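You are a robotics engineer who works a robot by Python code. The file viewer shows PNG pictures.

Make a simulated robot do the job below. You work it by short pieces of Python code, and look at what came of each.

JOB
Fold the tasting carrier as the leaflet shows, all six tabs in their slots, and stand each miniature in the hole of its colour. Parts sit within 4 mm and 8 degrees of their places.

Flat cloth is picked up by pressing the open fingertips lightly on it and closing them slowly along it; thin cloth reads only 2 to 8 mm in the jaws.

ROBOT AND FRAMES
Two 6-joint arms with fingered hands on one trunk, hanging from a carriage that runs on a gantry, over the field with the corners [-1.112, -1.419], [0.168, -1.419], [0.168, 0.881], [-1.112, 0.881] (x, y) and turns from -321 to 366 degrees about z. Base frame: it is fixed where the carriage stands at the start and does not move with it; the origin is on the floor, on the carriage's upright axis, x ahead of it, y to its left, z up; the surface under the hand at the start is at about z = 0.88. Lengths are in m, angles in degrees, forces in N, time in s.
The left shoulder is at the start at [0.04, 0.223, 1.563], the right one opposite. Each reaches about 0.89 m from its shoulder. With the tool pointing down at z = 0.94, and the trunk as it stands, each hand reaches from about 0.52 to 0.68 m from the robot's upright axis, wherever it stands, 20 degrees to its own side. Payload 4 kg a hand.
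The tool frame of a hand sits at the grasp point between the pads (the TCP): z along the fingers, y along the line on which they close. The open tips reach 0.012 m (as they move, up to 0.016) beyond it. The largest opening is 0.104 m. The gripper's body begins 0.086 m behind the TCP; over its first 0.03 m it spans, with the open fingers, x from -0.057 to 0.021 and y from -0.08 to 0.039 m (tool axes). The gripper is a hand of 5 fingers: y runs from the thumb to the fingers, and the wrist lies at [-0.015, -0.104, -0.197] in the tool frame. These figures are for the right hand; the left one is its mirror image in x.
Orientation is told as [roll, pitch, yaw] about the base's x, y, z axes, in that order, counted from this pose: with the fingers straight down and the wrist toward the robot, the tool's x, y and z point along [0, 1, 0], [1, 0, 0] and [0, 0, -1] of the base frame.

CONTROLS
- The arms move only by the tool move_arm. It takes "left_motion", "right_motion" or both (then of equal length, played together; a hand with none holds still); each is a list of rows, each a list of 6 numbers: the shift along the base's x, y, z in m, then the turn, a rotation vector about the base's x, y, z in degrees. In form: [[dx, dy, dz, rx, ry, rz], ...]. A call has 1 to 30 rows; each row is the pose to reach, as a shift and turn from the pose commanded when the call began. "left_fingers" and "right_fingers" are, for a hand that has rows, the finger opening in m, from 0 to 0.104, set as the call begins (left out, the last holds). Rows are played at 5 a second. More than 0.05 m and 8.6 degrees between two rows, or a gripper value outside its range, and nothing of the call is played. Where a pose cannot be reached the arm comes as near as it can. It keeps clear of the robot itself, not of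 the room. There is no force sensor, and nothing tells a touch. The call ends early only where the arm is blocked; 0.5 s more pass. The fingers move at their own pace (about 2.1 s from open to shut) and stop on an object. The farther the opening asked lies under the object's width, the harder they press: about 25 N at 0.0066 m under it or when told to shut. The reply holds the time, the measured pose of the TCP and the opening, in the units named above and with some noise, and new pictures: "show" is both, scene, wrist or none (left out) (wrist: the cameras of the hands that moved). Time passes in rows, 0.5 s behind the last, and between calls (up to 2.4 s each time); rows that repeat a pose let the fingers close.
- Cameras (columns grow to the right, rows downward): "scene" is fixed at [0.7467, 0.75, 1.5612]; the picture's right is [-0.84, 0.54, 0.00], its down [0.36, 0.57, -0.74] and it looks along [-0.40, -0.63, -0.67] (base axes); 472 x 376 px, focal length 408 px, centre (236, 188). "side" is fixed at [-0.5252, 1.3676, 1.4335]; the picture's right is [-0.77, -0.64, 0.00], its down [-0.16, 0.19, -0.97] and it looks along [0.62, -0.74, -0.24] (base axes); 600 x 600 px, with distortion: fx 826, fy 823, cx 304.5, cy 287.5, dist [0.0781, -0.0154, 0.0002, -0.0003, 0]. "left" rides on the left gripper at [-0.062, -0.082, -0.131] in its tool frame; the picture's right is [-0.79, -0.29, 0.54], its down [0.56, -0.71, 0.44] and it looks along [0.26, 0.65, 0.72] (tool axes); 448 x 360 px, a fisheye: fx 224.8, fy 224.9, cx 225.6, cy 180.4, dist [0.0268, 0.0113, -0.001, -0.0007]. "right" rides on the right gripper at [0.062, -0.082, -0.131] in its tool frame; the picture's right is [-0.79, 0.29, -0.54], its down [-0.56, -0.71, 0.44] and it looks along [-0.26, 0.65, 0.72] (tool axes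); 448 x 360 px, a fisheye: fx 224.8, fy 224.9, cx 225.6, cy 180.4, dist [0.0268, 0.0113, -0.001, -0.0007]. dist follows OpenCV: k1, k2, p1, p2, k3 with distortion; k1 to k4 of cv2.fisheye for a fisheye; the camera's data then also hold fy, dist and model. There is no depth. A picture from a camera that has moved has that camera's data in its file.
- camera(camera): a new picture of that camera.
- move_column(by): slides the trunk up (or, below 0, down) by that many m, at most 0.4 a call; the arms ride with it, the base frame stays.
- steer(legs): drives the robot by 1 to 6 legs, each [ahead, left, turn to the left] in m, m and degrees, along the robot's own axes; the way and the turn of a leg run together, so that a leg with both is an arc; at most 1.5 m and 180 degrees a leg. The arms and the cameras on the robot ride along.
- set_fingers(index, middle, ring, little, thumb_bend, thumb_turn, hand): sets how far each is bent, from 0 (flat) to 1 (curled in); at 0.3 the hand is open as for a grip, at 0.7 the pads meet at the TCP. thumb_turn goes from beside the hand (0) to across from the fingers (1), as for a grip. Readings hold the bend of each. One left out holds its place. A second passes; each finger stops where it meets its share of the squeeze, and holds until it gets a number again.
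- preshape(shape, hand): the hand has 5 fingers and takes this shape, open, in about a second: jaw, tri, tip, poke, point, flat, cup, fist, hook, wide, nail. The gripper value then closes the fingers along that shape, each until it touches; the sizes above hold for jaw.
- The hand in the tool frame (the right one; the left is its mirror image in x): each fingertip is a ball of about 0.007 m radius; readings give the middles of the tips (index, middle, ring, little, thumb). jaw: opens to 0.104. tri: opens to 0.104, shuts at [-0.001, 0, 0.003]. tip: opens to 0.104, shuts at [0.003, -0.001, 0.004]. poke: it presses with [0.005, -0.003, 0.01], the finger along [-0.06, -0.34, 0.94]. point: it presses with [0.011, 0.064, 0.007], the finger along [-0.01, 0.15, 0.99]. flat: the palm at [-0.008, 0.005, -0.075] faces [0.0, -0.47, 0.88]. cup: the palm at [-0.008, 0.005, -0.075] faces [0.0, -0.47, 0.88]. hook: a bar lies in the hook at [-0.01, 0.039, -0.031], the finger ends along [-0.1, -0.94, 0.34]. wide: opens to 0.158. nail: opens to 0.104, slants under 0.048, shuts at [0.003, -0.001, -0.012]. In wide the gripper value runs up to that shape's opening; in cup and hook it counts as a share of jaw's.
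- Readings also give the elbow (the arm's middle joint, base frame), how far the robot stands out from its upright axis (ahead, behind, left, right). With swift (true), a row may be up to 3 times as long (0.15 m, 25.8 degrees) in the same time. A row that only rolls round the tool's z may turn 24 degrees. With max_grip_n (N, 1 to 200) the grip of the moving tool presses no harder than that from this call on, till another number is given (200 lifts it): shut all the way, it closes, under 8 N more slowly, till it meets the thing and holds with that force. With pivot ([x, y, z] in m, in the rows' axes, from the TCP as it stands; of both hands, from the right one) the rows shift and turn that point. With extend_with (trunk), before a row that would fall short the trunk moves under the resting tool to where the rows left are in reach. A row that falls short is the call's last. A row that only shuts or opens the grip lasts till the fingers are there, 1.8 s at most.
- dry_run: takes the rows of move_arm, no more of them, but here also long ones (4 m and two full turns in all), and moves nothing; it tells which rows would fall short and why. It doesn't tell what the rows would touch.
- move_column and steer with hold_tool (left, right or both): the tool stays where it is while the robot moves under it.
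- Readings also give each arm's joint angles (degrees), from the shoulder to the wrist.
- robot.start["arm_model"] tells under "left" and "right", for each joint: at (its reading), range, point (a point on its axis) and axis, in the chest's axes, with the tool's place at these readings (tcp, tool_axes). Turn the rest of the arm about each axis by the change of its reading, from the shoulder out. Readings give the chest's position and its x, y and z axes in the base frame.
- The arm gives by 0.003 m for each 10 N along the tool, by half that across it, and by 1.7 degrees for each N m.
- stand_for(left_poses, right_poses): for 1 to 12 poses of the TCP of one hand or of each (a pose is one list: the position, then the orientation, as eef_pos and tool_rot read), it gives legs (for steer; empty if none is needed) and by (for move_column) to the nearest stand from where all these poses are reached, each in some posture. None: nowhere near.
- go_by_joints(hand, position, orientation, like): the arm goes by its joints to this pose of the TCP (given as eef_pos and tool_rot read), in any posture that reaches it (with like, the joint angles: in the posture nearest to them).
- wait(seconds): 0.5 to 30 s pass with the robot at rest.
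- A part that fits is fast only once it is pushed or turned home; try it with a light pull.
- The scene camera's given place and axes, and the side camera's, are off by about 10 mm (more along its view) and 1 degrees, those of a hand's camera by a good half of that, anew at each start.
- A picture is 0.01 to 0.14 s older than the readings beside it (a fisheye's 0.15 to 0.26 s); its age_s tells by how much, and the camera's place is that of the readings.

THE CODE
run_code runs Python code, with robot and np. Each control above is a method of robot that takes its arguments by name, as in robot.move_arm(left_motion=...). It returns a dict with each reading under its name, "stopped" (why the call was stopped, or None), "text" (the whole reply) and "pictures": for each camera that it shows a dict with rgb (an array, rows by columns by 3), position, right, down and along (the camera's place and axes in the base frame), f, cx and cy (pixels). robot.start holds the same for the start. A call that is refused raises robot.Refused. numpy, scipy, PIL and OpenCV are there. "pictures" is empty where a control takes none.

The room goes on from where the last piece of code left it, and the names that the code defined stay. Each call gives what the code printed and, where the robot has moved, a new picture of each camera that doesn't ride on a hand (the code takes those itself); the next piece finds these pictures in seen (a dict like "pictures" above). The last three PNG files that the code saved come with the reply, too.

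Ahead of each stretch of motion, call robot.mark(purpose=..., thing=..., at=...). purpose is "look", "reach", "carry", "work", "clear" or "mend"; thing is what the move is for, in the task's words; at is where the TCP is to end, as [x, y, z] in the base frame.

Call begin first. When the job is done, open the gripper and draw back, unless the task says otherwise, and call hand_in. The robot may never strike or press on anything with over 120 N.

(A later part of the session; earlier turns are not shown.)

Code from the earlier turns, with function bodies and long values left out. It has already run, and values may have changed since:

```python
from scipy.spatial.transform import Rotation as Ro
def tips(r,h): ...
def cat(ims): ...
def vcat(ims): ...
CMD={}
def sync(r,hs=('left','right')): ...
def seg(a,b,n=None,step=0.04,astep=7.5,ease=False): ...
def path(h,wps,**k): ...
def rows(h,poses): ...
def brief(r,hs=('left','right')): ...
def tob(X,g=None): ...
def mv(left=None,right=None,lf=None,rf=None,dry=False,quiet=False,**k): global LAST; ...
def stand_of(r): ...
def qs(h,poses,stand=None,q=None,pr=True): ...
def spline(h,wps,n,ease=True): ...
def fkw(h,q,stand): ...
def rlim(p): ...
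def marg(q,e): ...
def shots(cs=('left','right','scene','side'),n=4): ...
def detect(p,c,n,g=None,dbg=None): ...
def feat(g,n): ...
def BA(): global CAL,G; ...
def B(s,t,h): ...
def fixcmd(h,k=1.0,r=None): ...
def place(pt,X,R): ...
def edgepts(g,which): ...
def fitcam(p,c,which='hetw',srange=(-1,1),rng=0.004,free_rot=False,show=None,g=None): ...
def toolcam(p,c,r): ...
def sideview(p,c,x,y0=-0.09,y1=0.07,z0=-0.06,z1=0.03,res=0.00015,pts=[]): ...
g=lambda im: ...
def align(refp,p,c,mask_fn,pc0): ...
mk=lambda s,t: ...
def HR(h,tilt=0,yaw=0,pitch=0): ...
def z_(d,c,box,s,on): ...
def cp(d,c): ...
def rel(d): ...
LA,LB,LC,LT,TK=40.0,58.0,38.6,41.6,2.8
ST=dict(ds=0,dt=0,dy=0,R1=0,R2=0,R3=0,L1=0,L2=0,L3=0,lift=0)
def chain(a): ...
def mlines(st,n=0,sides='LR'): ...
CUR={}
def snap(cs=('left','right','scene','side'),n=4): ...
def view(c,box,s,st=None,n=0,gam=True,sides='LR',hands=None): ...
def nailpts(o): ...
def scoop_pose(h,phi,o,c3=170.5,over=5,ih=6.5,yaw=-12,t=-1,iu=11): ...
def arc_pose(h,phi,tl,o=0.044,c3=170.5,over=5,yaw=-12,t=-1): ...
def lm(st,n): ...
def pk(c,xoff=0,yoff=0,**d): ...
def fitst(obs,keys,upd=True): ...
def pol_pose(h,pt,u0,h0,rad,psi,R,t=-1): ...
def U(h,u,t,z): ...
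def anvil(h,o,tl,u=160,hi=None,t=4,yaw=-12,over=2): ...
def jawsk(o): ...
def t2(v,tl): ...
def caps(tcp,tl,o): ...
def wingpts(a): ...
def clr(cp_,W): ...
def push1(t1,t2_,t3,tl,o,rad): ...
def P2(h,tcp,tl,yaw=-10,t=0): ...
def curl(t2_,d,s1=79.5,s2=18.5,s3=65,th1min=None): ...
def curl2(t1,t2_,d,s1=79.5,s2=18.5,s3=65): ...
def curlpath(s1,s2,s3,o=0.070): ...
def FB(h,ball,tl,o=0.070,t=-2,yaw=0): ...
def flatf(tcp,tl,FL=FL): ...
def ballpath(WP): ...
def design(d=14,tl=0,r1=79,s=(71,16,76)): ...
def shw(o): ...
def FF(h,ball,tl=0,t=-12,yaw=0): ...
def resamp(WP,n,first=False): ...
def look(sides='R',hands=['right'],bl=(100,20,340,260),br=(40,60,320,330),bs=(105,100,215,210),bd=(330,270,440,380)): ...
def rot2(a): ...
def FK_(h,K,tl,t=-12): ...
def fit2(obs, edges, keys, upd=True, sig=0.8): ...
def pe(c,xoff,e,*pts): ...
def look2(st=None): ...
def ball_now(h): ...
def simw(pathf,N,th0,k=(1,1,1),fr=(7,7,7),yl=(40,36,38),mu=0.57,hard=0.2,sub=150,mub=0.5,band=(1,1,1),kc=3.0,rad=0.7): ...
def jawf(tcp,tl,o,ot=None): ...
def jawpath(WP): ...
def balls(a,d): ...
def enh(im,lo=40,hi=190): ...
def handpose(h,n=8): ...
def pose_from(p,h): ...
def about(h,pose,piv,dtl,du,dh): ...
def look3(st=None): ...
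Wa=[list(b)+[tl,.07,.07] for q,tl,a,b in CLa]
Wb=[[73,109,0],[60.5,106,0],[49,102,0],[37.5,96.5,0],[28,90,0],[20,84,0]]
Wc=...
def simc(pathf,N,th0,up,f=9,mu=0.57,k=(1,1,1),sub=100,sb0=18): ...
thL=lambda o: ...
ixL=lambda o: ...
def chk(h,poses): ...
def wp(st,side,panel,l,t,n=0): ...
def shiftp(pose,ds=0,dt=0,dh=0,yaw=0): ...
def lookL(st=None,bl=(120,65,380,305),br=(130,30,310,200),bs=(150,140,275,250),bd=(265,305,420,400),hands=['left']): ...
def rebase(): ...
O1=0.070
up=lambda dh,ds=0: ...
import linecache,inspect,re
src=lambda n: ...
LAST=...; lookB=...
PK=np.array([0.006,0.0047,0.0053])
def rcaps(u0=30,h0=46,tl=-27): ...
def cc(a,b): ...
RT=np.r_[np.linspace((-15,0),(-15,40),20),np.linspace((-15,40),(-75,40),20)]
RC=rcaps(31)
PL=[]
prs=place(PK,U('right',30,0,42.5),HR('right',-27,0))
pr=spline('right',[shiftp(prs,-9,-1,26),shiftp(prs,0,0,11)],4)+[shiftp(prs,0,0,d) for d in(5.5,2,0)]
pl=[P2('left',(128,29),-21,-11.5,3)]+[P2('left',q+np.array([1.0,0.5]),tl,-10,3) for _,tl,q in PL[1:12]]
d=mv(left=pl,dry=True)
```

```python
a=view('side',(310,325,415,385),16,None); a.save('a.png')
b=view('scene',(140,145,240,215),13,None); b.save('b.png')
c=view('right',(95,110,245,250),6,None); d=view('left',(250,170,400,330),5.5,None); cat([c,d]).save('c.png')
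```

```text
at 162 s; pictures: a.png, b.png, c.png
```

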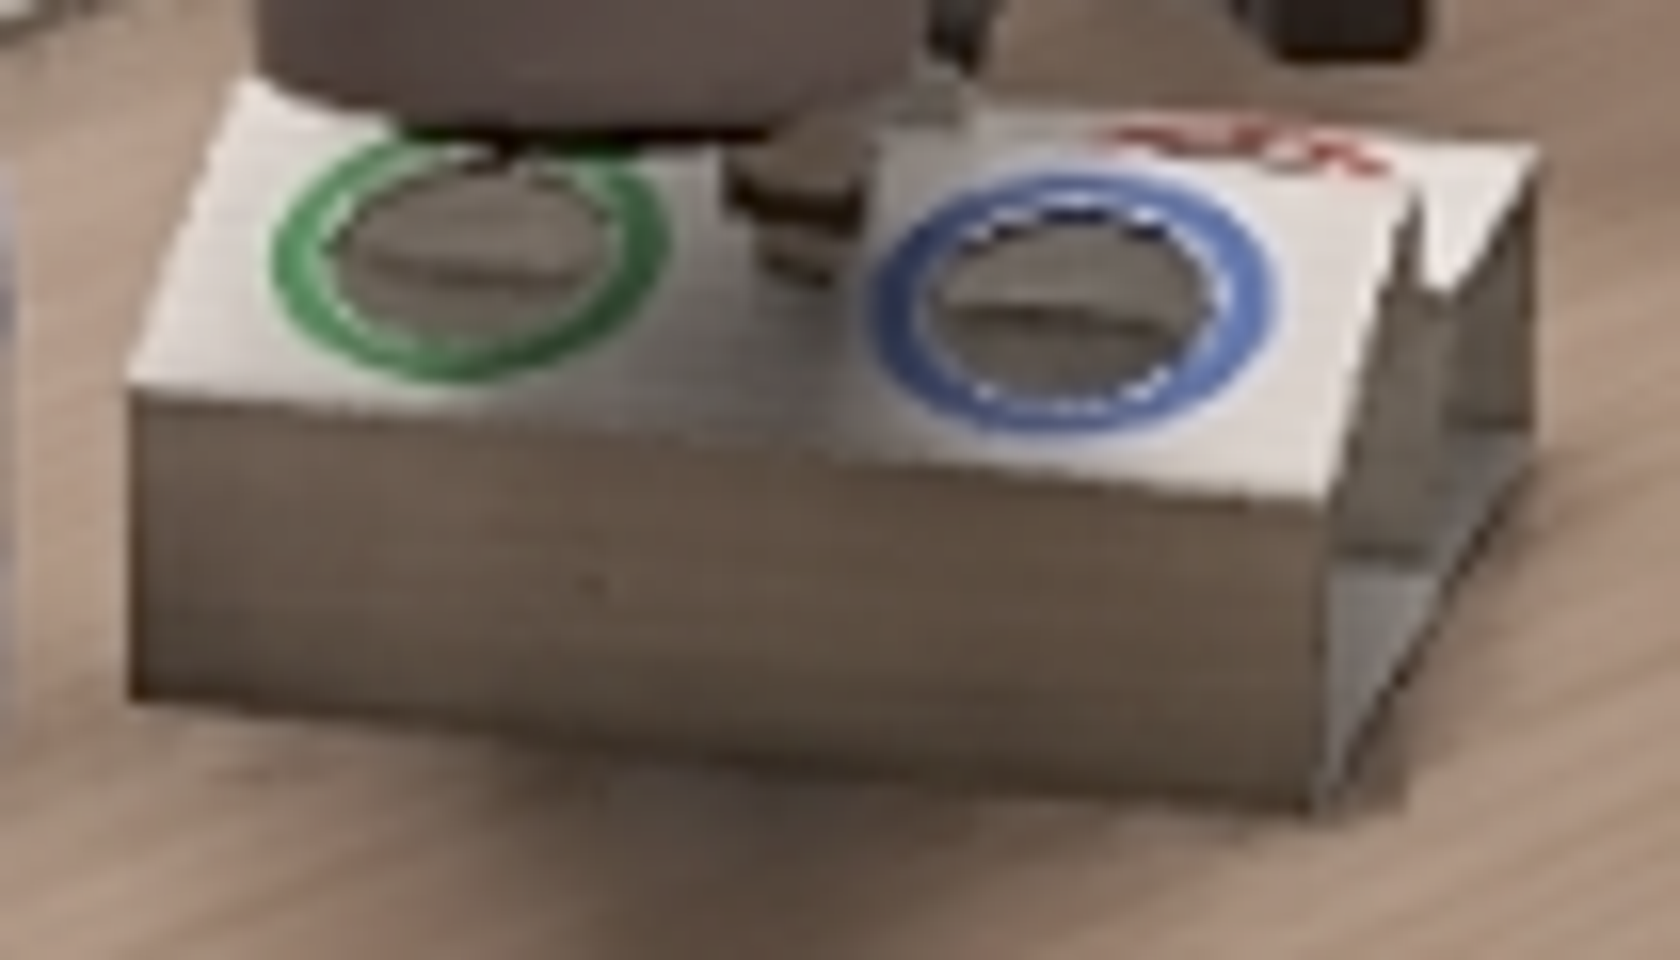

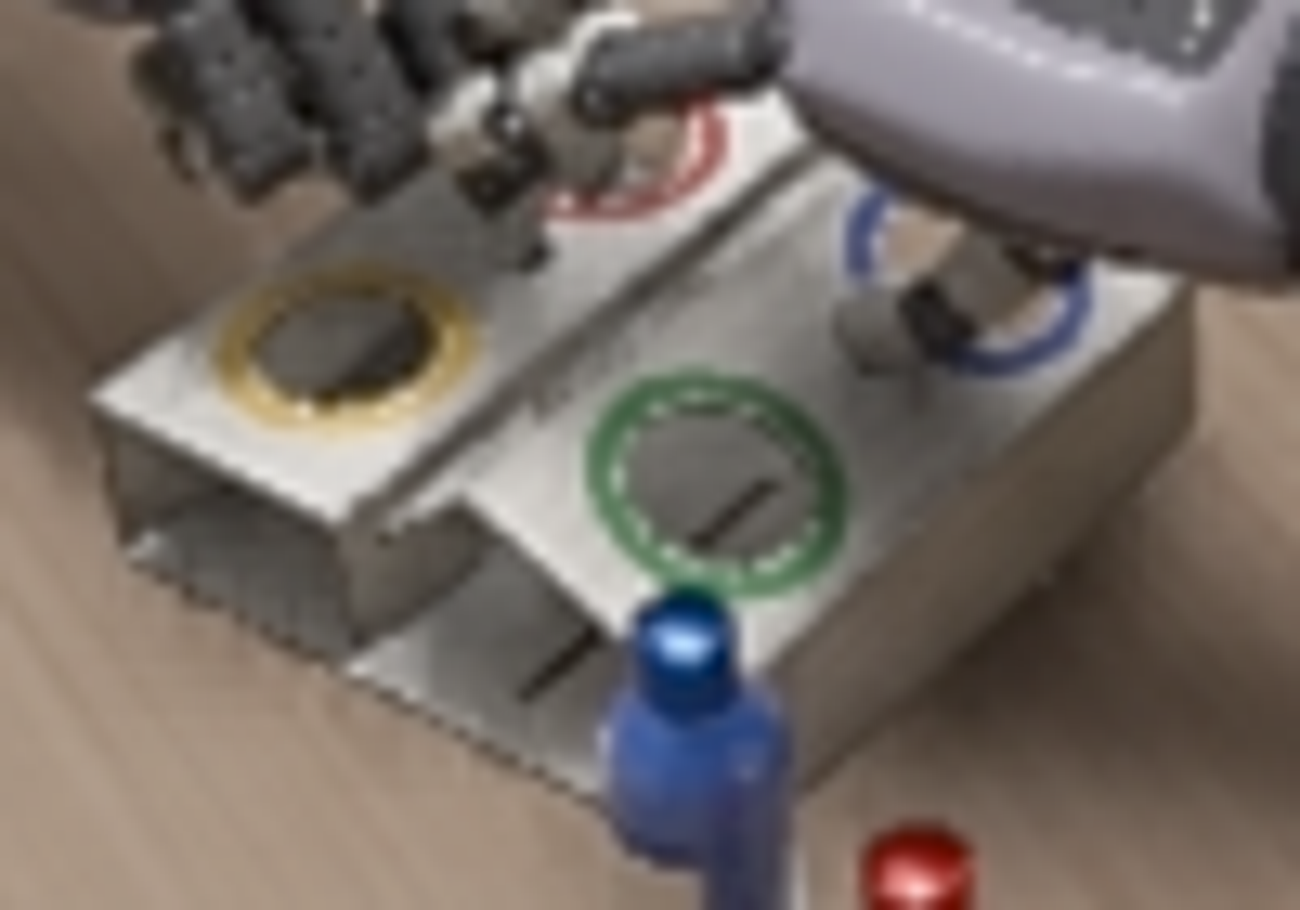

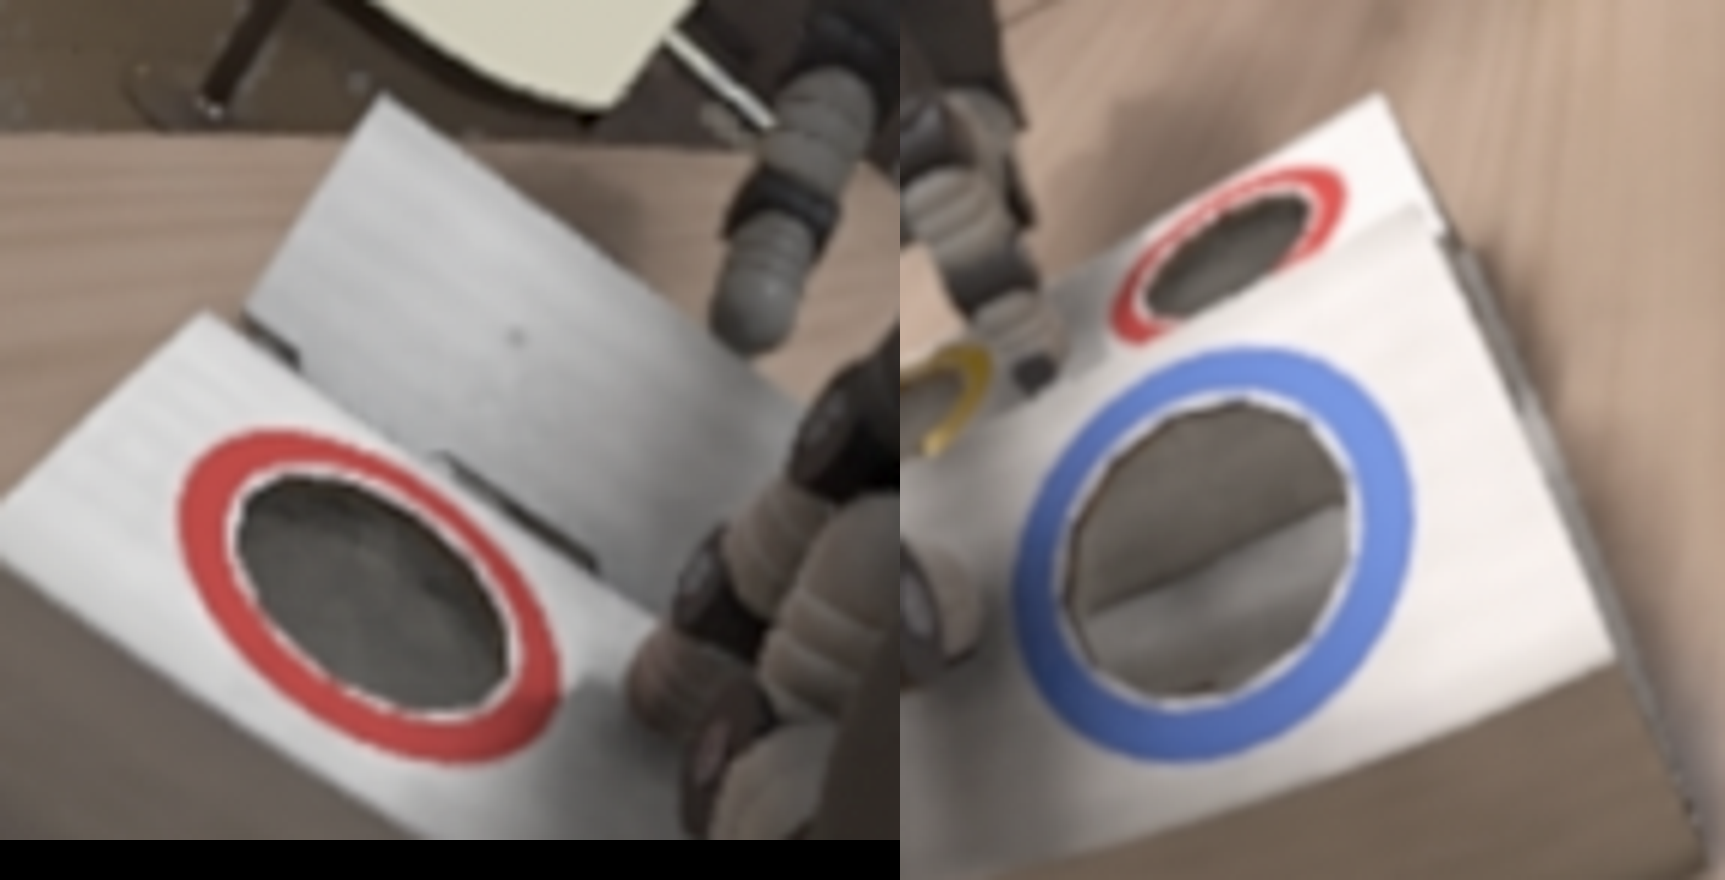

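```python
obs=pk('side',c3_L_N_o=(1418,180),c3_L_F_o=(245,75),c2_L_N_o=(1325,498),c2_L_F_o=(130,380),h_L_N_o=(1072,305),h_L_F_o=(470,252),c1_L_F_o=(130,700),c1_L_N_o=(1318,812),c2_R_N_o=(1540,148))
obs+=pk('scene',h_R_F_o=(345,346),c2_R_F_o=(90,398),c3_R_F_o=(338,522),h_L_F_o=(716,484),c3_L_F_o=(465,492),c2_L_N_o=(1195,275),c1_L_N_o=(1195,425),e_L_F_o=(385,530))
obs+=pk('right',h_R_N_o=(372,594),c3_R_N_o=(207,311),c3_L_N_o=(386,92),e_L_N_o=(243,308))
obs+=pk('left',900,c2_L_N_o=(1614,660),h_L_N_o=(1210,553),c2_R_N_o=(1380,92),c3_L_N_o=(1422,208))
fit2(obs,[],['ds','dt','dy','pi','L1','L2','L3'],upd=False)
fit2(obs,[],['ds','dt','dy','L1','L2','L3'])
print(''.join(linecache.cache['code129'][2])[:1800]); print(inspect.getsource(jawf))
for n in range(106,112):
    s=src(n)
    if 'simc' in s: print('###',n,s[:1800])
```

```text
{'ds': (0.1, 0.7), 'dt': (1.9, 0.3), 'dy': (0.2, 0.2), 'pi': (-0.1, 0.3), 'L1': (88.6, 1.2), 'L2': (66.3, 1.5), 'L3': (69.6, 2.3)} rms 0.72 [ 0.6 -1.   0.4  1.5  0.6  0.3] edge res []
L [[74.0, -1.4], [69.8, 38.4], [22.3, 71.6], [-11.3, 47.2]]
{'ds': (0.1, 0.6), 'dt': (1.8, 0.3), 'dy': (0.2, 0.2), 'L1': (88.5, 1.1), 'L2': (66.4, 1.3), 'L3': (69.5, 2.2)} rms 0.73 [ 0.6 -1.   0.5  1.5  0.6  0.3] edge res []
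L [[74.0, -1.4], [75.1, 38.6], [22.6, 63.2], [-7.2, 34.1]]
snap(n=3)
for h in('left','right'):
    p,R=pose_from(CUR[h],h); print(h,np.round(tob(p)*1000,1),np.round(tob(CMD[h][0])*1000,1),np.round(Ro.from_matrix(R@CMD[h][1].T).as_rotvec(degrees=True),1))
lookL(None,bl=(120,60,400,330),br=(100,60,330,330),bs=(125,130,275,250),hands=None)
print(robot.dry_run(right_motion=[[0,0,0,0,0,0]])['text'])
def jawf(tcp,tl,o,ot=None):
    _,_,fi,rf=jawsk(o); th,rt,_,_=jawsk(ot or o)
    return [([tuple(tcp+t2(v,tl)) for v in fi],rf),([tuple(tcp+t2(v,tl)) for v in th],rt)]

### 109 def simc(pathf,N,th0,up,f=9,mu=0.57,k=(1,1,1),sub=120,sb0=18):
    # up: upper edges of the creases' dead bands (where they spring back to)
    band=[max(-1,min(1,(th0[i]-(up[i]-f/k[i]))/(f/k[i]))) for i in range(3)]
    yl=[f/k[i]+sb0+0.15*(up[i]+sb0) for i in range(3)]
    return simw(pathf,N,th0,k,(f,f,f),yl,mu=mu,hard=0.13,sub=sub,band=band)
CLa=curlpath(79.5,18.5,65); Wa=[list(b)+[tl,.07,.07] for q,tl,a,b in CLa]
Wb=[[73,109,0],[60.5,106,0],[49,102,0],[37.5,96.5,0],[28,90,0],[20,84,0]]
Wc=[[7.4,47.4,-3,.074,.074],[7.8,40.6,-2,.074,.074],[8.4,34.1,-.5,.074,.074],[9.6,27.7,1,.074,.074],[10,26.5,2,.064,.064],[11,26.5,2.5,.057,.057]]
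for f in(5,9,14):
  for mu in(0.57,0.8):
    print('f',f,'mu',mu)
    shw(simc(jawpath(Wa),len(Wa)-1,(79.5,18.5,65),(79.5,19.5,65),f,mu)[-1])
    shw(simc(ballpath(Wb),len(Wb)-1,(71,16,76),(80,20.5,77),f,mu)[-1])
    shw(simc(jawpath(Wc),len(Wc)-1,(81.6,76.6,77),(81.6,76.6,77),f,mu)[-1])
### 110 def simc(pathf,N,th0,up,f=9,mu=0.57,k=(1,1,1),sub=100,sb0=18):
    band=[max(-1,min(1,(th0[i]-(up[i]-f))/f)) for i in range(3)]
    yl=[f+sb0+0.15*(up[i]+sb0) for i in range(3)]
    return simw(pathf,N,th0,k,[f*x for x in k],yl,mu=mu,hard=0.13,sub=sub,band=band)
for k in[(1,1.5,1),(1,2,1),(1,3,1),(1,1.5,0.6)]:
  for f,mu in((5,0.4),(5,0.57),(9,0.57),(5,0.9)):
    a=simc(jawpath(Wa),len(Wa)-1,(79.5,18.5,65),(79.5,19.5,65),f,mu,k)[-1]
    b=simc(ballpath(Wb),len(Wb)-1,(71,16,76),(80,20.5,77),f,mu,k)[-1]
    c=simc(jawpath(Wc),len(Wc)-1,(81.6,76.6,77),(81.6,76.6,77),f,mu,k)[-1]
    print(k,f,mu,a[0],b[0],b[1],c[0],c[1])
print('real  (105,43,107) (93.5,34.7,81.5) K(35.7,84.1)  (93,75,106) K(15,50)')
at 162 s; pictures: none, as the robot has not moved
```

```python
import time,math
WALL=([(-16.3,-5.),(-16.3,10.),(-16.3,25.),(-16.3,38.6)],[1.4,1.4,1.4,1.4])
def tcppath(WP,o=0.070,wall=True):
    WP=np.array(WP,float); xs=np.linspace(0,1,len(WP))
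    def f(u):
        b=[np.interp(u,xs,WP[:,i]) for i in range(3)]
        return jawf(np.array(b[:2]),b[2],o)[1:]+([WALL] if wall else [])
    return f
W0=[[132,27,-21],[127,28,-21]]+[[q[0]+0.2,q[1]-0.7,tl] for _,tl,q in PL[1:12]]
t0=time.time()
for k in[(1,1,1),(1,1.3,1),(1,1.6,1),(1,2,1)]:
  for f,mu in((5,0.57),(9,0.3),(9,0.57),(9,0.9)):
    a=simc(tcppath(W0),len(W0)-1,(4,36.5,71),(4,36.5,71),f,mu,k,sub=60)
    print(k,f,mu,[x[0] for x in a[3::3]],a[-1][3])
print(time.time()-t0)
```

```text
(1, 1, 1) 5 0.57 [[14.0, 47.0, 71.0], [43.0, 52.0, 71.0], [74.0, 51.0, 71.0], [95.0, 51.0, 71.0]] [((0, 'b', 0, 1), np.float64(26.1), 0.82, -0.57)]
(1, 1, 1) 9 0.3 [[15.0, 46.0, 71.0], [43.0, 51.0, 71.0], [74.0, 51.0, 71.0], [95.0, 51.0, 71.0]] [((0, 'b', 0, 1), np.float64(26.1), 1.06, -0.3)]
(1, 1, 1) 9 0.57 [[15.0, 46.0, 71.0], [43.0, 51.0, 71.0], [75.0, 50.0, 71.0], [96.0, 50.0, 71.0]] [((0, 'b', 0, 1), np.float64(25.9), 0.93, -0.57)]
(1, 1, 1) 9 0.9 [[15.0, 46.0, 71.0], [44.0, 51.0, 71.0], [75.0, 50.0, 71.0], [96.0, 50.0, 71.0]] [((0, 'b', 0, 1), np.float64(25.8), 0.81, -0.9)]
(1, 1.3, 1) 5 0.57 [[15.0, 46.0, 71.0], [44.0, 51.0, 71.0], [75.0, 49.0, 71.0], [96.0, 49.0, 71.0]] [((0, 'b', 0, 1), np.float64(25.6), 0.82, -0.57)]
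(1, 1.3, 1) 9 0.3 [[16.0, 45.0, 71.0], [46.0, 46.0, 71.0], [77.0, 45.0, 71.0], [98.0, 44.0, 71.0]] [((0, 'b', 0, 1), np.float64(25.0), 1.05, -0.3)]
(1, 1.3, 1) 9 0.57 [[16.0, 45.0, 71.0], [44.0, 49.0, 71.0], [76.0, 48.0, 71.0], [97.0, 48.0, 71.0]] [((0, 'b', 0, 1), np.float64(25.5), 0.93, -0.57)]
(1, 1.3, 1) 9 0.9 [[16.0, 45.0, 71.0], [45.0, 49.0, 71.0], [76.0, 47.0, 71.0], [97.0, 47.0, 71.0]] [((0, 'b', 0, 1), np.float64(25.4), 0.82, -0.9)]
(1, 1.6, 1) 5 0.57 [[16.0, 45.0, 71.0], [44.0, 49.0, 71.0], [76.0, 47.0, 71.0], [98.0, 46.0, 71.0]] [((0, 'b', 0, 1), np.float64(25.2), 0.82, -0.57)]
(1, 1.6, 1) 9 0.3 [[17.0, 43.0, 71.0], [47.0, 44.0, 71.0], [78.0, 43.0, 71.0], [99.0, 43.0, 71.0]] [((0, 'b', 0, 1), np.float64(24.7), 1.05, -0.3)]
(1, 1.6, 1) 9 0.57 [[16.0, 44.0, 71.0], [46.0, 46.0, 71.0], [77.0, 45.0, 71.0], [98.0, 44.0, 71.0]] [((0, 'b', 0, 1), np.float64(24.9), 0.93, -0.57)]
(1, 1.6, 1) 9 0.9 [[17.0, 44.0, 71.0], [46.0, 47.0, 71.0], [77.0, 45.0, 71.0], [99.0, 44.0, 71.0]] [((0, 'b', 0, 1), np.float64(24.9), 0.82, -0.9)]
(1, 2, 1) 5 0.57 [[16.0, 44.0, 71.0], [46.0, 46.0, 71.0], [78.0, 44.0, 71.0], [99.0, 44.0, 71.0]] [((0, 'b', 0, 1), np.float64(24.9), 0.82, -0.57)]
(1, 2, 1) 9 0.3 [[19.0, 42.0, 71.0], [48.0, 42.0, 71.0], [79.0, 41.0, 71.0], [100.0, 41.0, 71.0]] [((0, 'b', 0, 1), np.float64(24.5), 1.04, -0.3)]
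(1, 2, 1) 9 0.57 [[17.0, 43.0, 71.0], [47.0, 45.0, 71.0], [78.0, 43.0, 71.0], [99.0, 43.0, 71.0]] [((0, 'b', 0, 1), np.float64(24.7), 0.93, -0.57)]
(1, 2, 1) 9 0.9 [[17.0, 43.0, 71.0], [47.0, 45.0, 71.0], [78.0, 43.0, 71.0], [99.0, 42.0, 71.0]] [((0, 'b', 0, 1), np.float64(24.6), 0.83, -0.9)]
8.007878303527832
at 162 s; pictures: none, as the robot has not moved
```

```python
def sim3(pathf,N,th0,up=None,state=None,k=(1,1,1),f=7,mu=0.6,sub=25,sb0=22,hard=0.11,kc=3.0,mub=0.5,rad=0.7,slot=1.4,log=False):
    Ls=(LA,LB,LT); D2=math.pi/180; kf=6.; visc=0.3
    if state is None:
        th=list(map(float,th0)); rho=[up[i]-f for i in range(3)]; tf=[max(-f,min(f,-(th[i]-rho[i]))) if th[i]<=up[i]+1 else f for i in range(3)]
        yl=[f+sb0+hard/(1-hard)*(up[i]) for i in range(3)]; mem={}
    else: th,rho,tf,yl,mem=[x.copy() for x in state]
    def ev(x,F,prev,full=False):
        P=[(74.,-1.4)]; ph=0; E=[]
        for i in range(3):
            ph+=x[i]; e=(math.cos(ph*D2),math.sin(ph*D2)); E.append(e); P.append((P[-1][0]+Ls[i]*e[0],P[-1][1]+Ls[i]*e[1]))
        cs=[]
        for fi,(J,Rr) in enumerate(F):
            for j in range(len(J)):
                for w in range(3):
                    ax,ay=J[j][0]-P[w][0],J[j][1]-P[w][1]; l=ax*E[w][0]+ay*E[w][1]
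                    if 0<l<Ls[w]:
                        dn=ay*E[w][0]-ax*E[w][1]; pen=Rr[j]+1.4-abs(dn)
                        if pen>0:
                            s=1 if dn<0 else -1; cs.append(((fi,'b',j,w),w,(P[w][0]+l*E[w][0],P[w][1]+l*E[w][1]),(-s*E[w][1],s*E[w][0]),pen,fi,j,l,1.4))
            for v in(1,2,3):
                best=None
                for j in range(len(J)-1):
                    a,b=J[j],J[j+1]; L2=(b[0]-a[0])**2+(b[1]-a[1])**2
                    s=min(1,max(0,((P[v][0]-a[0])*(b[0]-a[0])+(P[v][1]-a[1])*(b[1]-a[1]))/L2))
                    d=(P[v][0]-a[0]-s*(b[0]-a[0]),P[v][1]-a[1]-s*(b[1]-a[1])); D=math.hypot(*d)+1e-9; pen=Rr[j]+s*(Rr[j+1]-Rr[j])+rad-D
                    if pen>0 and(best is None or pen>best[4]): best=((fi,'v',v),v-1,P[v],(d[0]/D,d[1]/D),pen,fi,j,j+s,rad)
                if best: cs.append(best)
        T=(P[3][0]-0.5*E[2][0],P[3][1]-0.5*E[2][1])
        for sg in(-1,1):
            xx=(T[0]-16.3)*sg-slot; y=-T[1]
            if xx>0 and y>0: n,pen=((0,1),y+0.5) if y<xx else((-sg,0),xx+0.5)
            elif xx>0: n,pen=(0,1),y+0.5
            elif y>0: n,pen=(-sg,0),xx+0.5
            else: D=math.hypot(xx,y)+1e-9; n,pen=(sg*xx/D,-y/D),0.5-D
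            if pen>0: cs.append((('base',sg),2,T,n,pen*2,None,0,0,0))
        if P[3][1]<-2.8: cs.append((('home',),2,P[3],(0,1),(-2.8-P[3][1])*2,None,0,0,0))
        M=[0.,0.,0.]; nm={}; info=[]; dth=[x[i]-th[i] for i in range(3)]
        for key,w,c,n,pen,fi,j,l,off in cs:
            c=(c[0]-off*n[0],c[1]-off*n[1]); t=(-n[1],n[0]); Jc=[(-(c[1]-P[i][1]),c[0]-P[i][0]) for i in range(w+1)]
            vw=[sum(Jc[i][a]*dth[i]*D2 for i in range(w+1)) for a in(0,1)]
            if fi is None: vf=(0,0)
            else:
                J=F[fi][0]; Jp=prev[fi][0]; da=math.atan2(J[1][1]-J[0][1],J[1][0]-J[0][0])-math.atan2(Jp[1][1]-Jp[0][1],Jp[1][0]-Jp[0][0])
                vf=(J[j][0]-Jp[j][0]-da*(c[1]-J[j][1]),J[j][1]-Jp[j][1]+da*(c[0]-J[j][0]))
            ft=mem.get(key,0.)-kc*((vw[0]-vf[0])*t[0]+(vw[1]-vf[1])*t[1]); fn=kc*pen; m_=mu if fi is not None and fi<2 else mub
            ft=max(-m_*fn,min(m_*fn,ft)); nm[key]=ft; fx,fy=fn*n[0]+ft*t[0],fn*n[1]+ft*t[1]
            for i in range(w+1): M[i]+=Jc[i][0]*fx+Jc[i][1]*fy
            if full: info.append((key,round(float(l),1),round(float(fn),2),round(float(ft/fn),2)))
        r2=[];t2_=[];y2=[];res=[]
        for i in range(3):
            tfi=max(-f,min(f,tf[i]+kf*dth[i])); ex=max(0,x[i]-rho[i]-yl[i]); ri=rho[i]+ex*(1-hard)
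            res.append(M[i]-k[i]*(x[i]-ri+tfi)-visc*dth[i]); r2.append(ri); t2_.append(tfi); y2.append(yl[i]+ex*hard)
        return (np.array(res),r2,t2_,y2,nm,P,info) if full else np.array(res)
    out=[]; prev=pathf(0); vel=np.zeros(3); bad=0
    for it in range(N*sub+1):
        F=pathf(it/(N*sub)); x=np.array(th)+vel; r=ev(x,F,prev); lam=0.
        for _ in range(40):
            nr=np.abs(r).max()
            if nr<0.15: break
            Jm=np.array([(ev(x+1e-4*e,F,prev)-r)/1e-4 for e in np.eye(3)]).T
            try: dx=np.linalg.solve(-Jm+lam*np.eye(3),r)
            except Exception: dx=r/200
            dx*=min(1,1.5/np.abs(dx).max()); ok=False
            for s in(1,0.5,0.2,0.05):
                rn=ev(x+s*dx,F,prev)
                if rn@rn<r@r: x=x+s*dx; r=rn; ok=True; break
            if ok: lam*=0.3
            else: lam=max(10,lam*4); x=x+np.clip(r/300,-.2,.2); r=ev(x,F,prev)
        else: bad+=1
        _,rho_,tf_,yl_,nm,P,info=ev(x,F,prev,True)
        vel=np.clip(x-np.array(th),-0.7,0.7); th[:]=list(map(float,x)); rho[:]=rho_; tf[:]=tf_; yl[:]=yl_; mem.clear(); mem.update(nm); prev=F
        if it%sub==0: out.append((np.round(th,0).tolist(),np.round(P[2],1).tolist(),np.round(P[3],1).tolist(),info))
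    return out,(th,rho,tf,yl,mem),bad
def thumbpath(WP,o=0.070):
    WP=np.array(WP,float); xs=np.linspace(0,1,len(WP))
    def f(u):
        b=[np.interp(u,xs,WP[:,i]) for i in range(3)]
        return jawf(np.array(b[:2]),b[2],o)+[WALL]
    return f
t0=time.time()
for k,mu in[((1,1,1),0.4),((1,1,1),0.6),((1,1,1),1.0),((1,1.5,1),0.6),((1,1.5,1),1.0)]:
    a,s,bad=sim3(thumbpath(W0),len(W0)-1,(4,36.5,71),(4,36.5,71),k=k,mu=mu)
    b,_,b2=sim3(jawpath(Wa),len(Wa)-1,(79.5,18.5,65),(79.5,19.5,65),k=k,mu=mu)
    c,_,b3=sim3(ballpath(Wb),len(Wb)-1,(71,16,76),(80,20.5,77),k=k,mu=mu)
    d,_,b4=sim3(jawpath(Wc),len(Wc)-1,(81.6,76.6,77),(81.6,76.6,77),k=k,mu=mu)
    print(k,mu,a[-1][0],a[-1][3],b[-1][0],c[-1][:2],d[-1][:2],bad,b2,b3,b4)
print('real (88.5,66.4) d30.6 | (105,43,107) | (93.5,34.7,81.5) K(35.7,84.1) | (93,75,106) K(15,50)',time.time()-t0)
```

```text
(1, 1, 1) 0.4 [97.0, 48.0, 71.0] [((1, 'b', 0, 1), 25.5, 0.68, -0.4)] [88.0, 82.0, 76.0] ([88.0, 41.0, 77.0], [38.6, 83.5]) ([88.0, 86.0, 99.0], [17.8, 44.6]) 0 0 0 0
(1, 1, 1) 0.6 [97.0, 47.0, 71.0] [((1, 'b', 0, 1), 25.4, 0.62, -0.6)] [87.0, 82.0, 76.0] ([88.0, 41.0, 77.0], [38.6, 83.5]) ([88.0, 86.0, 99.0], [17.8, 44.6]) 0 0 0 0
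(1, 1, 1) 1.0 [96.0, 49.0, 71.0] [((1, 'b', 0, 1), 25.6, 0.53, -1.0)] [87.0, 82.0, 76.0] ([90.0, 41.0, 76.0], [35.7, 82.2]) ([88.0, 86.0, 99.0], [17.8, 44.6]) 0 1 9 0
(1, 1.5, 1) 0.6 [101.0, 40.0, 71.0] [((1, 'b', 0, 1), 24.3, 0.63, -0.6)] [93.0, 74.0, 87.0] ([90.0, 39.0, 82.0], [38.5, 84.2]) ([88.0, 86.0, 100.0], [17.7, 44.7]) 0 0 0 0
(1, 1.5, 1) 1.0 [98.0, 46.0, 71.0] [((1, 'b', 0, 1), 25.1, 0.55, -0.92)] [95.0, 87.0, 62.0] ([90.0, 39.0, 82.0], [38.5, 84.2]) ([88.0, 86.0, 100.0], [17.7, 44.7]) 0 36 0 0
real (88.5,66.4) d30.6 | (105,43,107) | (93.5,34.7,81.5) K(35.7,84.1) | (93,75,106) K(15,50) 10.856046438217163
at 162 s; pictures: none, as the robot has not moved
```

```python
rebase()
THB=np.array(LAST['left_fingertips'][4]); print(THB)
b0=tob(CMD['left'][0]+CMD['left'][1]@THB)*1000; print('cmd ball',b0, 'meas',tob(tips(LAST,'left')[4])*1000)
def onB(a,d,off=9.6):
    P_,ph=chain(list(a)+[70]); f=np.radians(ph[1]); e=np.array([np.cos(f),np.sin(f)]); n=np.array([-e[1],e[0]]); return P_[1]+d*e-off*n
def TB(ball,tl,t=None,yaw=-10): return place(THB,U('left',ball[0],b0[1] if t is None else t,ball[1]),HR('left',tl,yaw))
TC=b0[[0,2]]-onB((88.5,66.4),30.6); print('offset',TC)
RC=rcaps(33,47)
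SQ=[(88.5,66.4,-43.2),(90.5,71,-44.5),(91,76,-46),(89.5,81.5,-46),(86.5,87,-45.5),(83,92,-45),(79.5,97,-44),(76,101,-43),(73,104.5,-42)]
rows1=[]
for l1,l2,tl in SQ:
    d=30.6-6.5*np.radians((l1+l2-154.9)-(tl+43.2)); bl=onB((l1,l2),d); rows1.append(list(bl+TC)+[tl])
    tcp=bl-t2(jawsk(0.07)[0][0],tl); W,Q=wingpts([l1,l2,69.5])
    print(l1,l2,round(d,1),np.round(bl,1),'K',np.round(Q[2],1),'tip',np.round(Q[3],1),'L-R',round(cc(caps(tcp,tl,0.07)[1],RC),1))
pl=[TB(w[:2],w[2]) for w in rows1[1:]]
d=mv(left=pl,dry=True)
WS=[list(np.array(w[:2])-TC+np.array([0,-0.8])-t2(jawsk(0.07)[0][0],w[2]))+[w[2]] for w in rows1]
for k,mu in[((1,1,1),0.45),((1,1,1),0.6),((1,1.5,1),0.6),((1,1.5,1),0.8)]:
    f=7; st=([88.5,66.4,69.5],[88.5-37,66.4-35.,69.5-f],[f,f,-f],[37.,35.,37.],{})
    a,s,bad=sim3(thumbpath(WS),len(WS)-1,None,state=st,k=k,mu=mu); print(k,mu,[x[0][:2] for x in a[::2]],a[-1][2:],bad)
```

```text
axis check [0. 0. 0.] 23.427479952848664
[-0.0006 -0.0405  0.0041]
cmd ball [52.16682736 -3.89452717 61.90947519] meas [51.55015034 -4.46156592 60.51740139]
offset [0.75784022 1.64921938]
88.5 66.4 30.6 [51.4 60.3] K [22.5 63.2] tip [-7.2 34.1] L-R 14.1
90.5 71 29.7 [48.5 57.1] K [18.6 57. ] tip [-7.5 24.7] L-R 12.0
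91 76 28.9 [47.3 54.5] K [16.8 51.6] tip [-6.2 17. ] L-R 11.8
89.5 81.5 28.5 [47.7 52.5] K [17.1 47.7] tip [-3.4 11.5] L-R 11.5
86.5 87 28.2 [49.5 51.3] K [18.8 45.1] tip [-0.1  8. ] L-R 11.9
83 92 28.1 [51.7 50.3] K [21.1 43.4] tip [3.2 5.8] L-R 12.9
79.5 97 28.1 [53.9 49.2] K [23.4 41.5] tip [6.5 3.5] L-R 13.2
76 101 28.1 [56.1 48.5] K [25.8 40.4] tip [9.2 2.3] L-R 13.6
73 104.5 28.2 [58.  47.7] K [27.8 39.4] tip [11.5  1.1] L-R 13.6
every row is in reach
left fingertips at the last pose, as now bent (base frame): [[0.426, 0.042, 0.985], [0.442, 0.053, 0.985], [0.458, 0.066, 0.988], [0.471, 0.086, 0.997], [0.399, 0.098, 0.93]]
(1, 1, 1) 0.45 [[89.0, 65.0], [92.0, 74.0], [87.0, 85.0], [80.0, 95.0], [74.0, 103.0]] ([10.3, 2.4], [((1, 'b', 0, 1), 27.6, 1.69, 0.28)]) 0
(1, 1, 1) 0.6 [[89.0, 65.0], [92.0, 74.0], [87.0, 85.0], [80.0, 95.0], [74.0, 103.0]] ([10.3, 2.4], [((1, 'b', 0, 1), 27.6, 1.69, 0.28)]) 0
(1, 1.5, 1) 0.6 [[89.0, 65.0], [97.0, 66.0], [98.0, 69.0], [92.0, 81.0], [86.0, 92.0]] ([3.0, 2.4], [((1, 'b', 0, 1), 19.5, 3.53, 0.31)]) 9
(1, 1.5, 1) 0.8 [[89.0, 65.0], [92.0, 73.0], [88.0, 84.0], [81.0, 94.0], [74.0, 102.0]] ([9.9, 3.1], [((1, 'b', 0, 1), 27.6, 2.54, 0.36)]) 0
at 162 s; pictures: scene, side
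```

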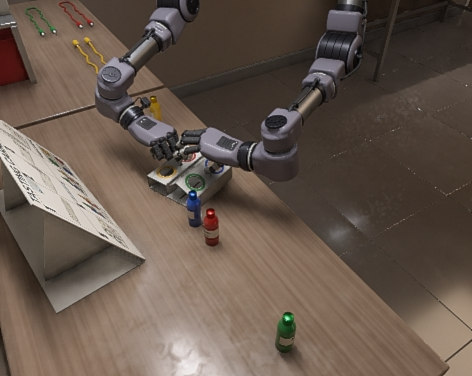

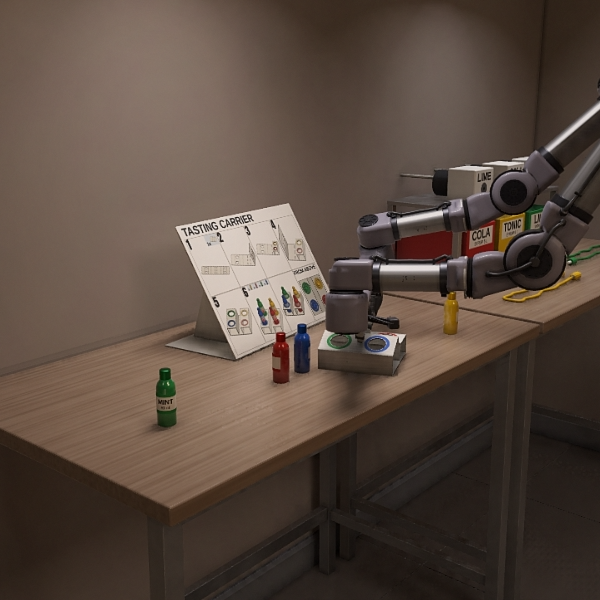

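```python
R1_=np.array(rows1); R1_[:,1]+=np.linspace(0,0.9,len(R1_))
pl=[TB(w[:2],w[2]) for w in R1_[1:]]
robot.mark(purpose='work',thing='left wing: press it down at the middle crease, tabs toward their slots',at=[float(v) for v in pl[-1][0]])
r=mv(left=pl); brief(r,['right'])
ST.update(L1=73,L2=103,L3=69.5)
snap(n=6)
def look4(st=None,bl=(230,150,420,350),br=(95,110,245,270)):
    a=view('side',(310,325,415,385),8.5,st); b=view('scene',(140,145,240,215),9,st); cat([a,b]).save('a.png')
    c=view('right',br,900/(br[3]-br[1]),st); d=view('left',bl,900/(bl[3]-bl[1]),st); cat([c,d]).save('b.png')
look4(ST)
import shutil; shutil.copy('b.png','c.png'); look4()
```

```text
t 163.9 stopped None chest [-0.0446, -0.2156, 1.4518]
  ! left joints allow a turn about the tool's z of: [30.0, -90.0]
left stz [27.8  1.5 82.2] err [-4.1  0.1  1.9] [-0.3 -0.2  0.1] open 0.0712 jaw [0.43, 0.44, 0.43, 0.43, 0.42, 1.0] q [25.1, 7.6, 0.0, 59.6, 86.8, -81.8, -93.6]
   tips [[-7.3, -2.0, 108.1], [-3.6, 17.5, 107.6], [2.2, 36.2, 110.2], [14.8, 56.7, 119.5], [55.8, -2.5, 53.1]]
t 163.9 stopped None chest [-0.0446, -0.2156, 1.4518]
  ! left joints allow a turn about the tool's z of: [30.0, -90.0]
right stz [-36.7   5.1  47.5] err [0.  1.1 2.4] [0.5 0.2 0.2] open 0.0 poke [0.71, 0.93, 0.95, 0.96, 1.0, 1.0] q [38.8, -9.2, 0.0, 38.5, 58.6, -79.3, -98.5]
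   tips [[-36.7, -0.2, 43.8], [-62.0, 15.3, 87.5], [-68.4, 31.7, 92.8], [-75.4, 47.1, 98.5], [-58.6, -1.3, 82.8]]
at 164 s; pictures: scene, side, c.png, a.png, b.png
```

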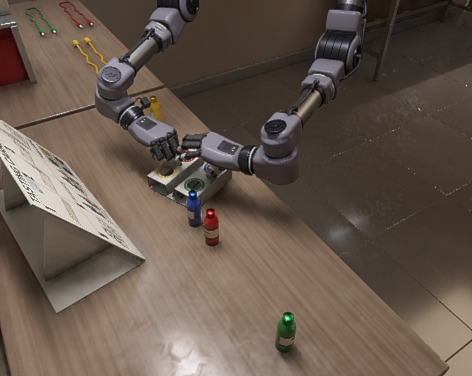

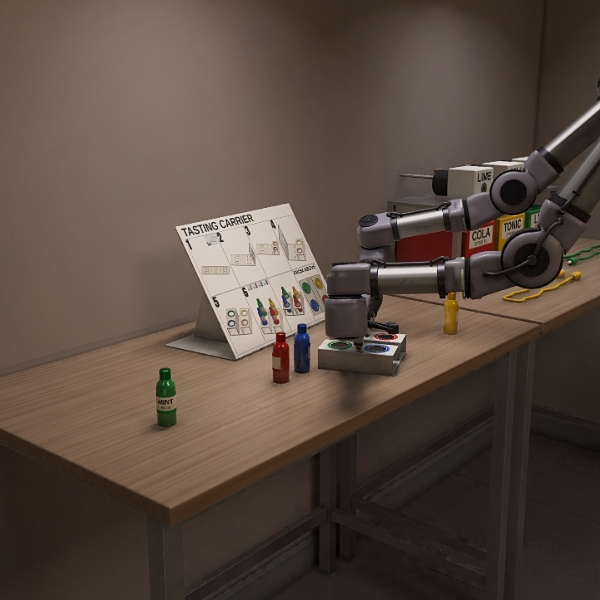

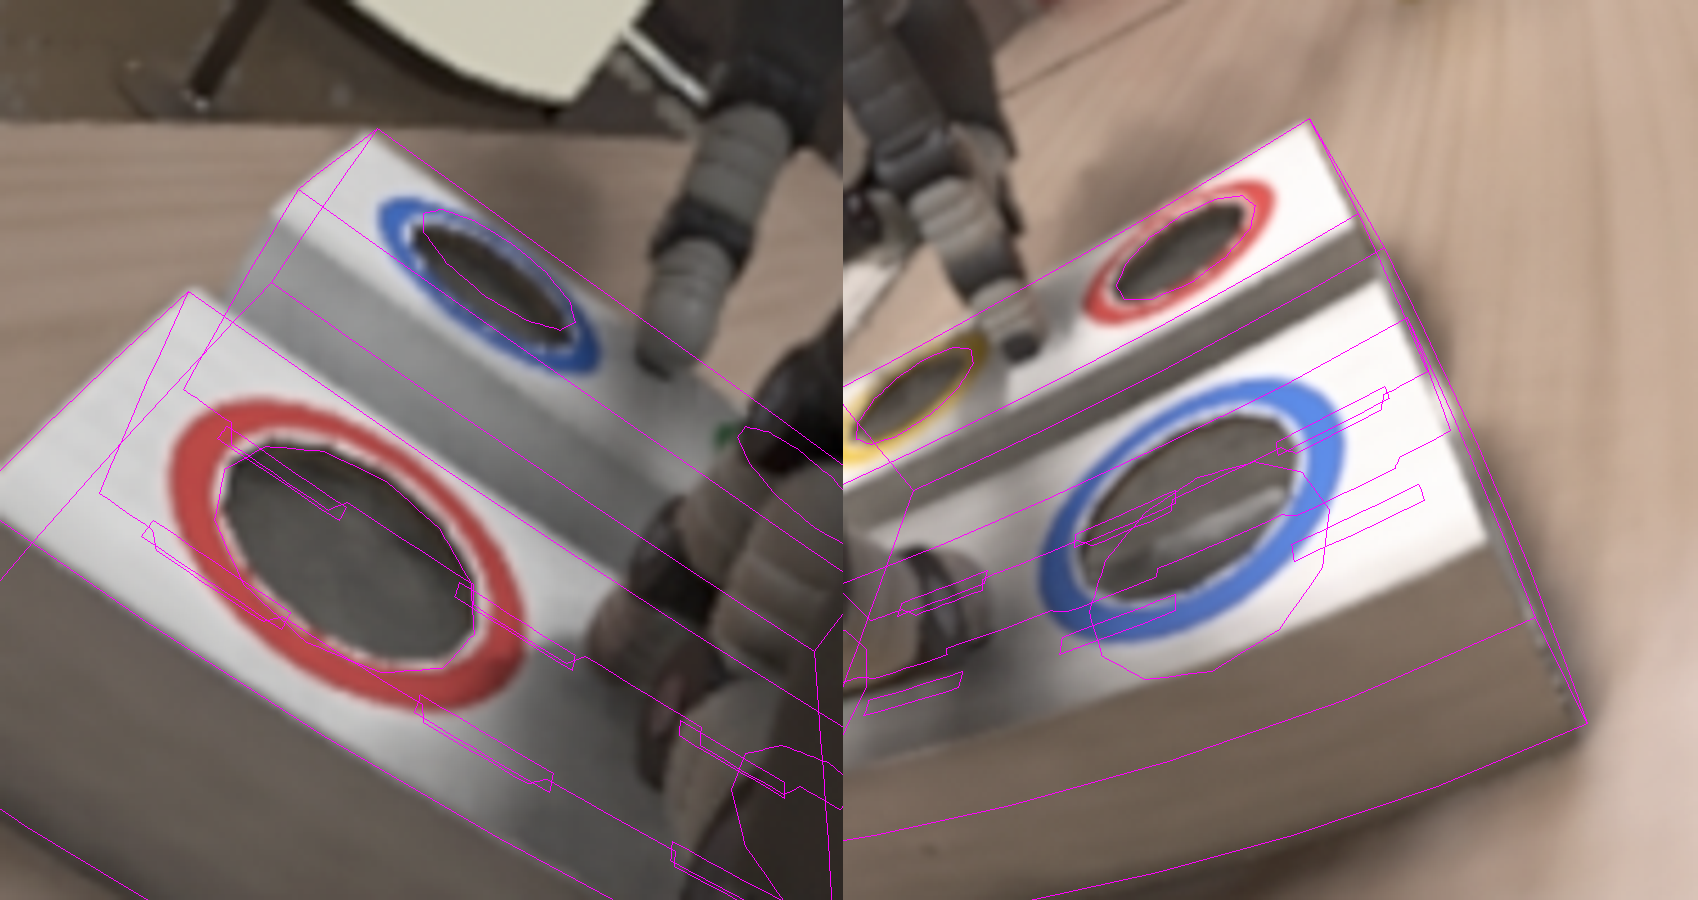

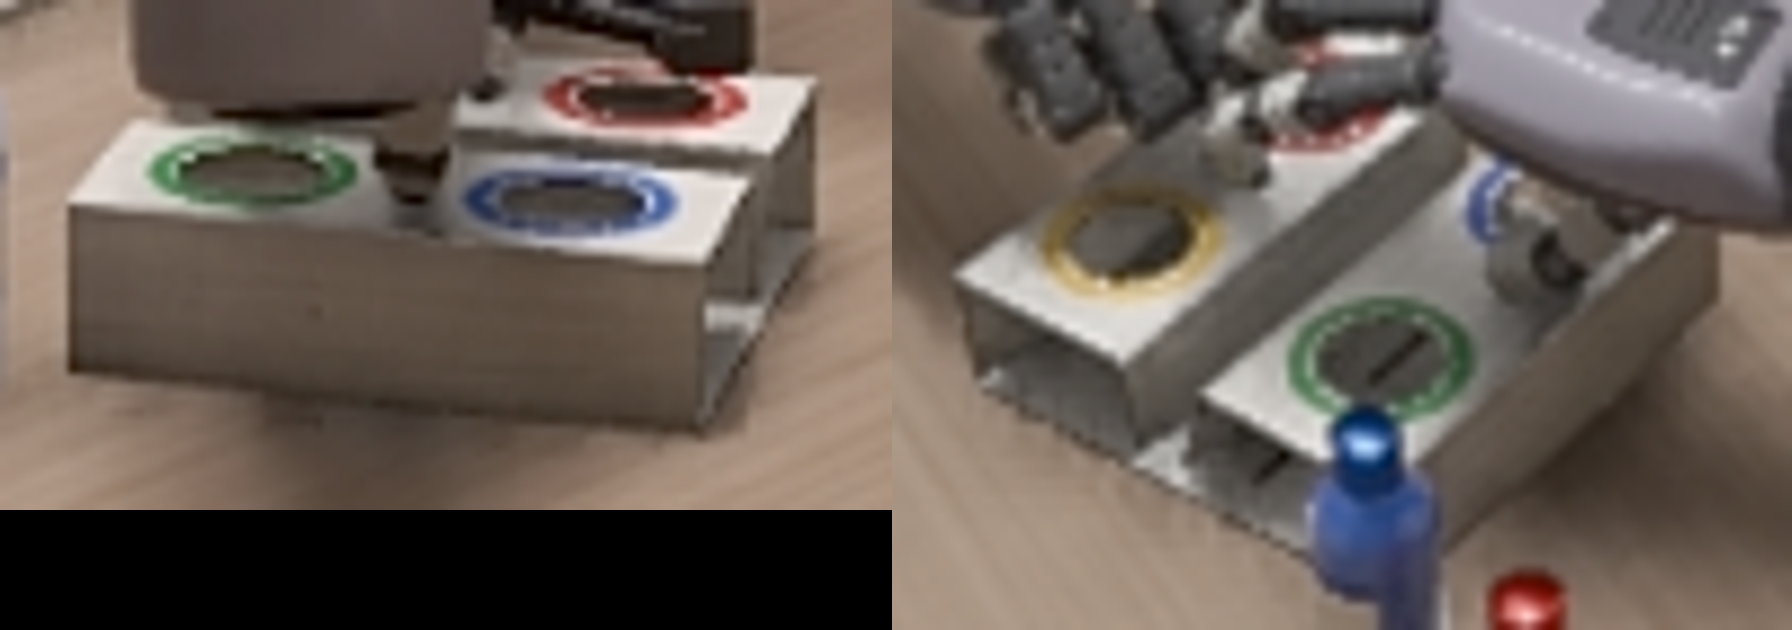

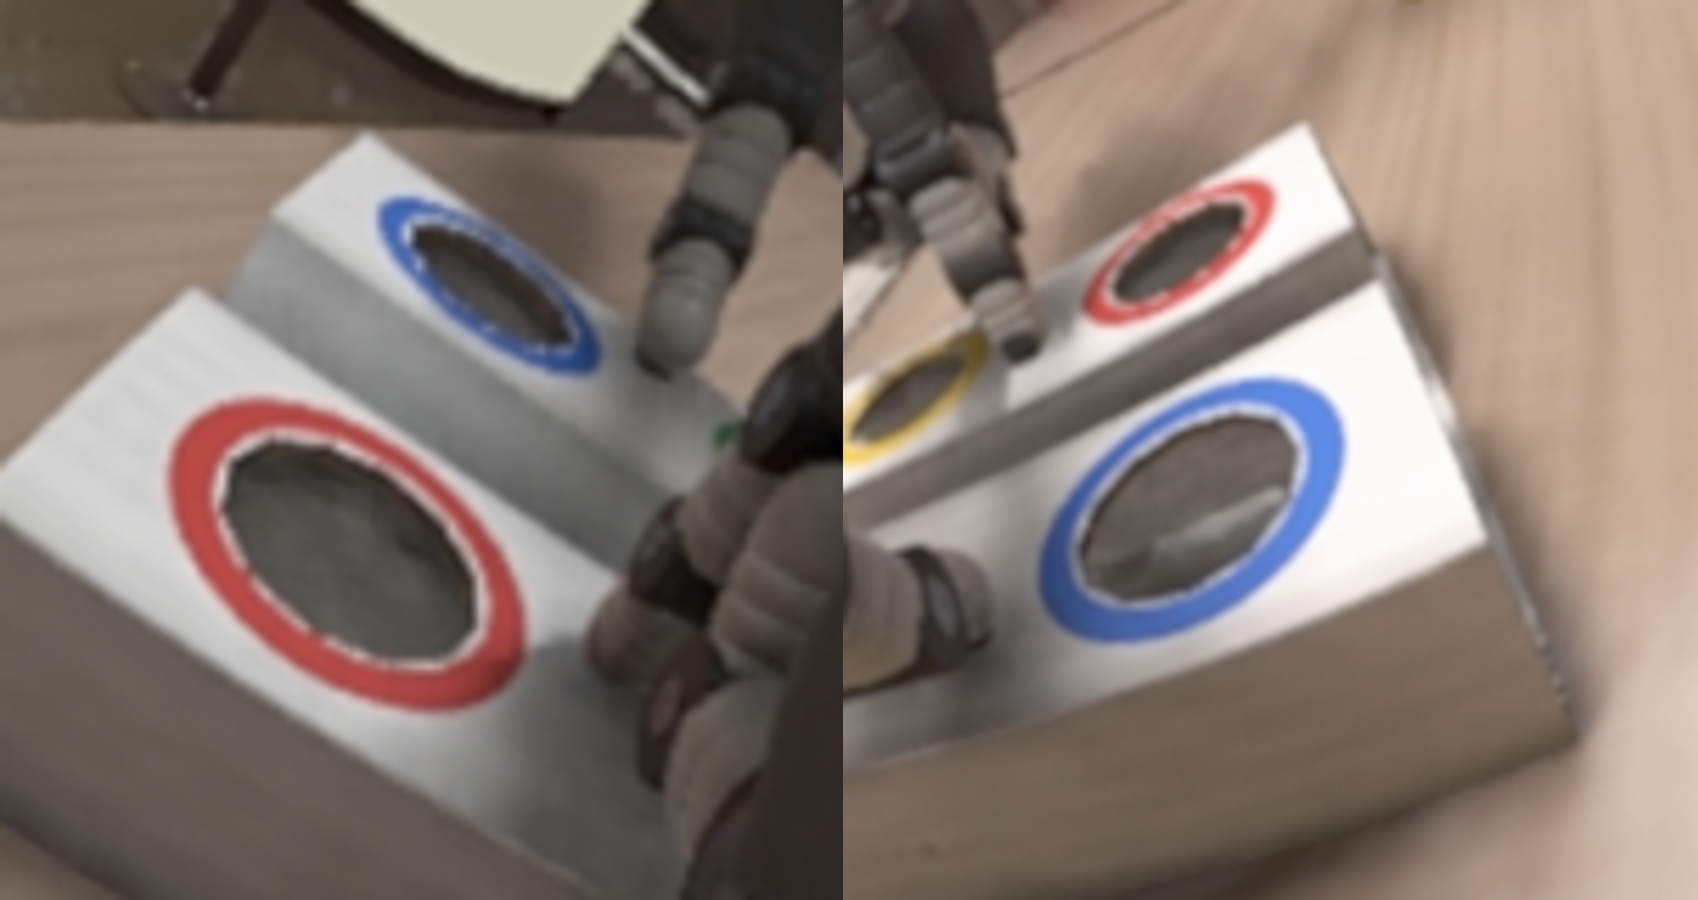

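```python
snap(n=8)
a=view('side',(310,325,415,385),16,None); a.save('a.png')
b=view('scene',(140,145,240,215),13,None); b.save('b.png')
c=view('right',(95,110,245,270),5.625,None); d=view('left',(230,150,420,350),4.5,None); cat([c,d]).save('c.png')
for h in('left','right'):
    p,R=pose_from(CUR[h],h); print(h,np.round(tob(p)*1000,1),np.round(tob(CMD[h][0])*1000,1),np.round(Ro.from_matrix(R@CMD[h][1].T).as_rotvec(degrees=True),1))
```

```text
Traceback (most recent call last):
  File "code153", line 6, in <module>
    p,R=pose_from(CUR[h],h); print(h,np.round(tob(p)*1000,1),np.round(tob(CMD[h][0])*1000,1),np.round(Ro.from_matrix(R@CMD[h][1].T).as_rotvec(degrees=True),1))
        ~~~~~~~~~^^^^^^^^^^
  File "code98", line 2, in pose_from
    t_=TC[h]; Mt=np.array([t_['right'],t_['down'],t_['along']]).T
       ~~^^^
IndexError: only integers, slices (`:`), ellipsis (`...`), numpy.newaxis (`None`) and integer or boolean arrays are valid indices
at 164 s; pictures: a.png, b.png, c.png
```

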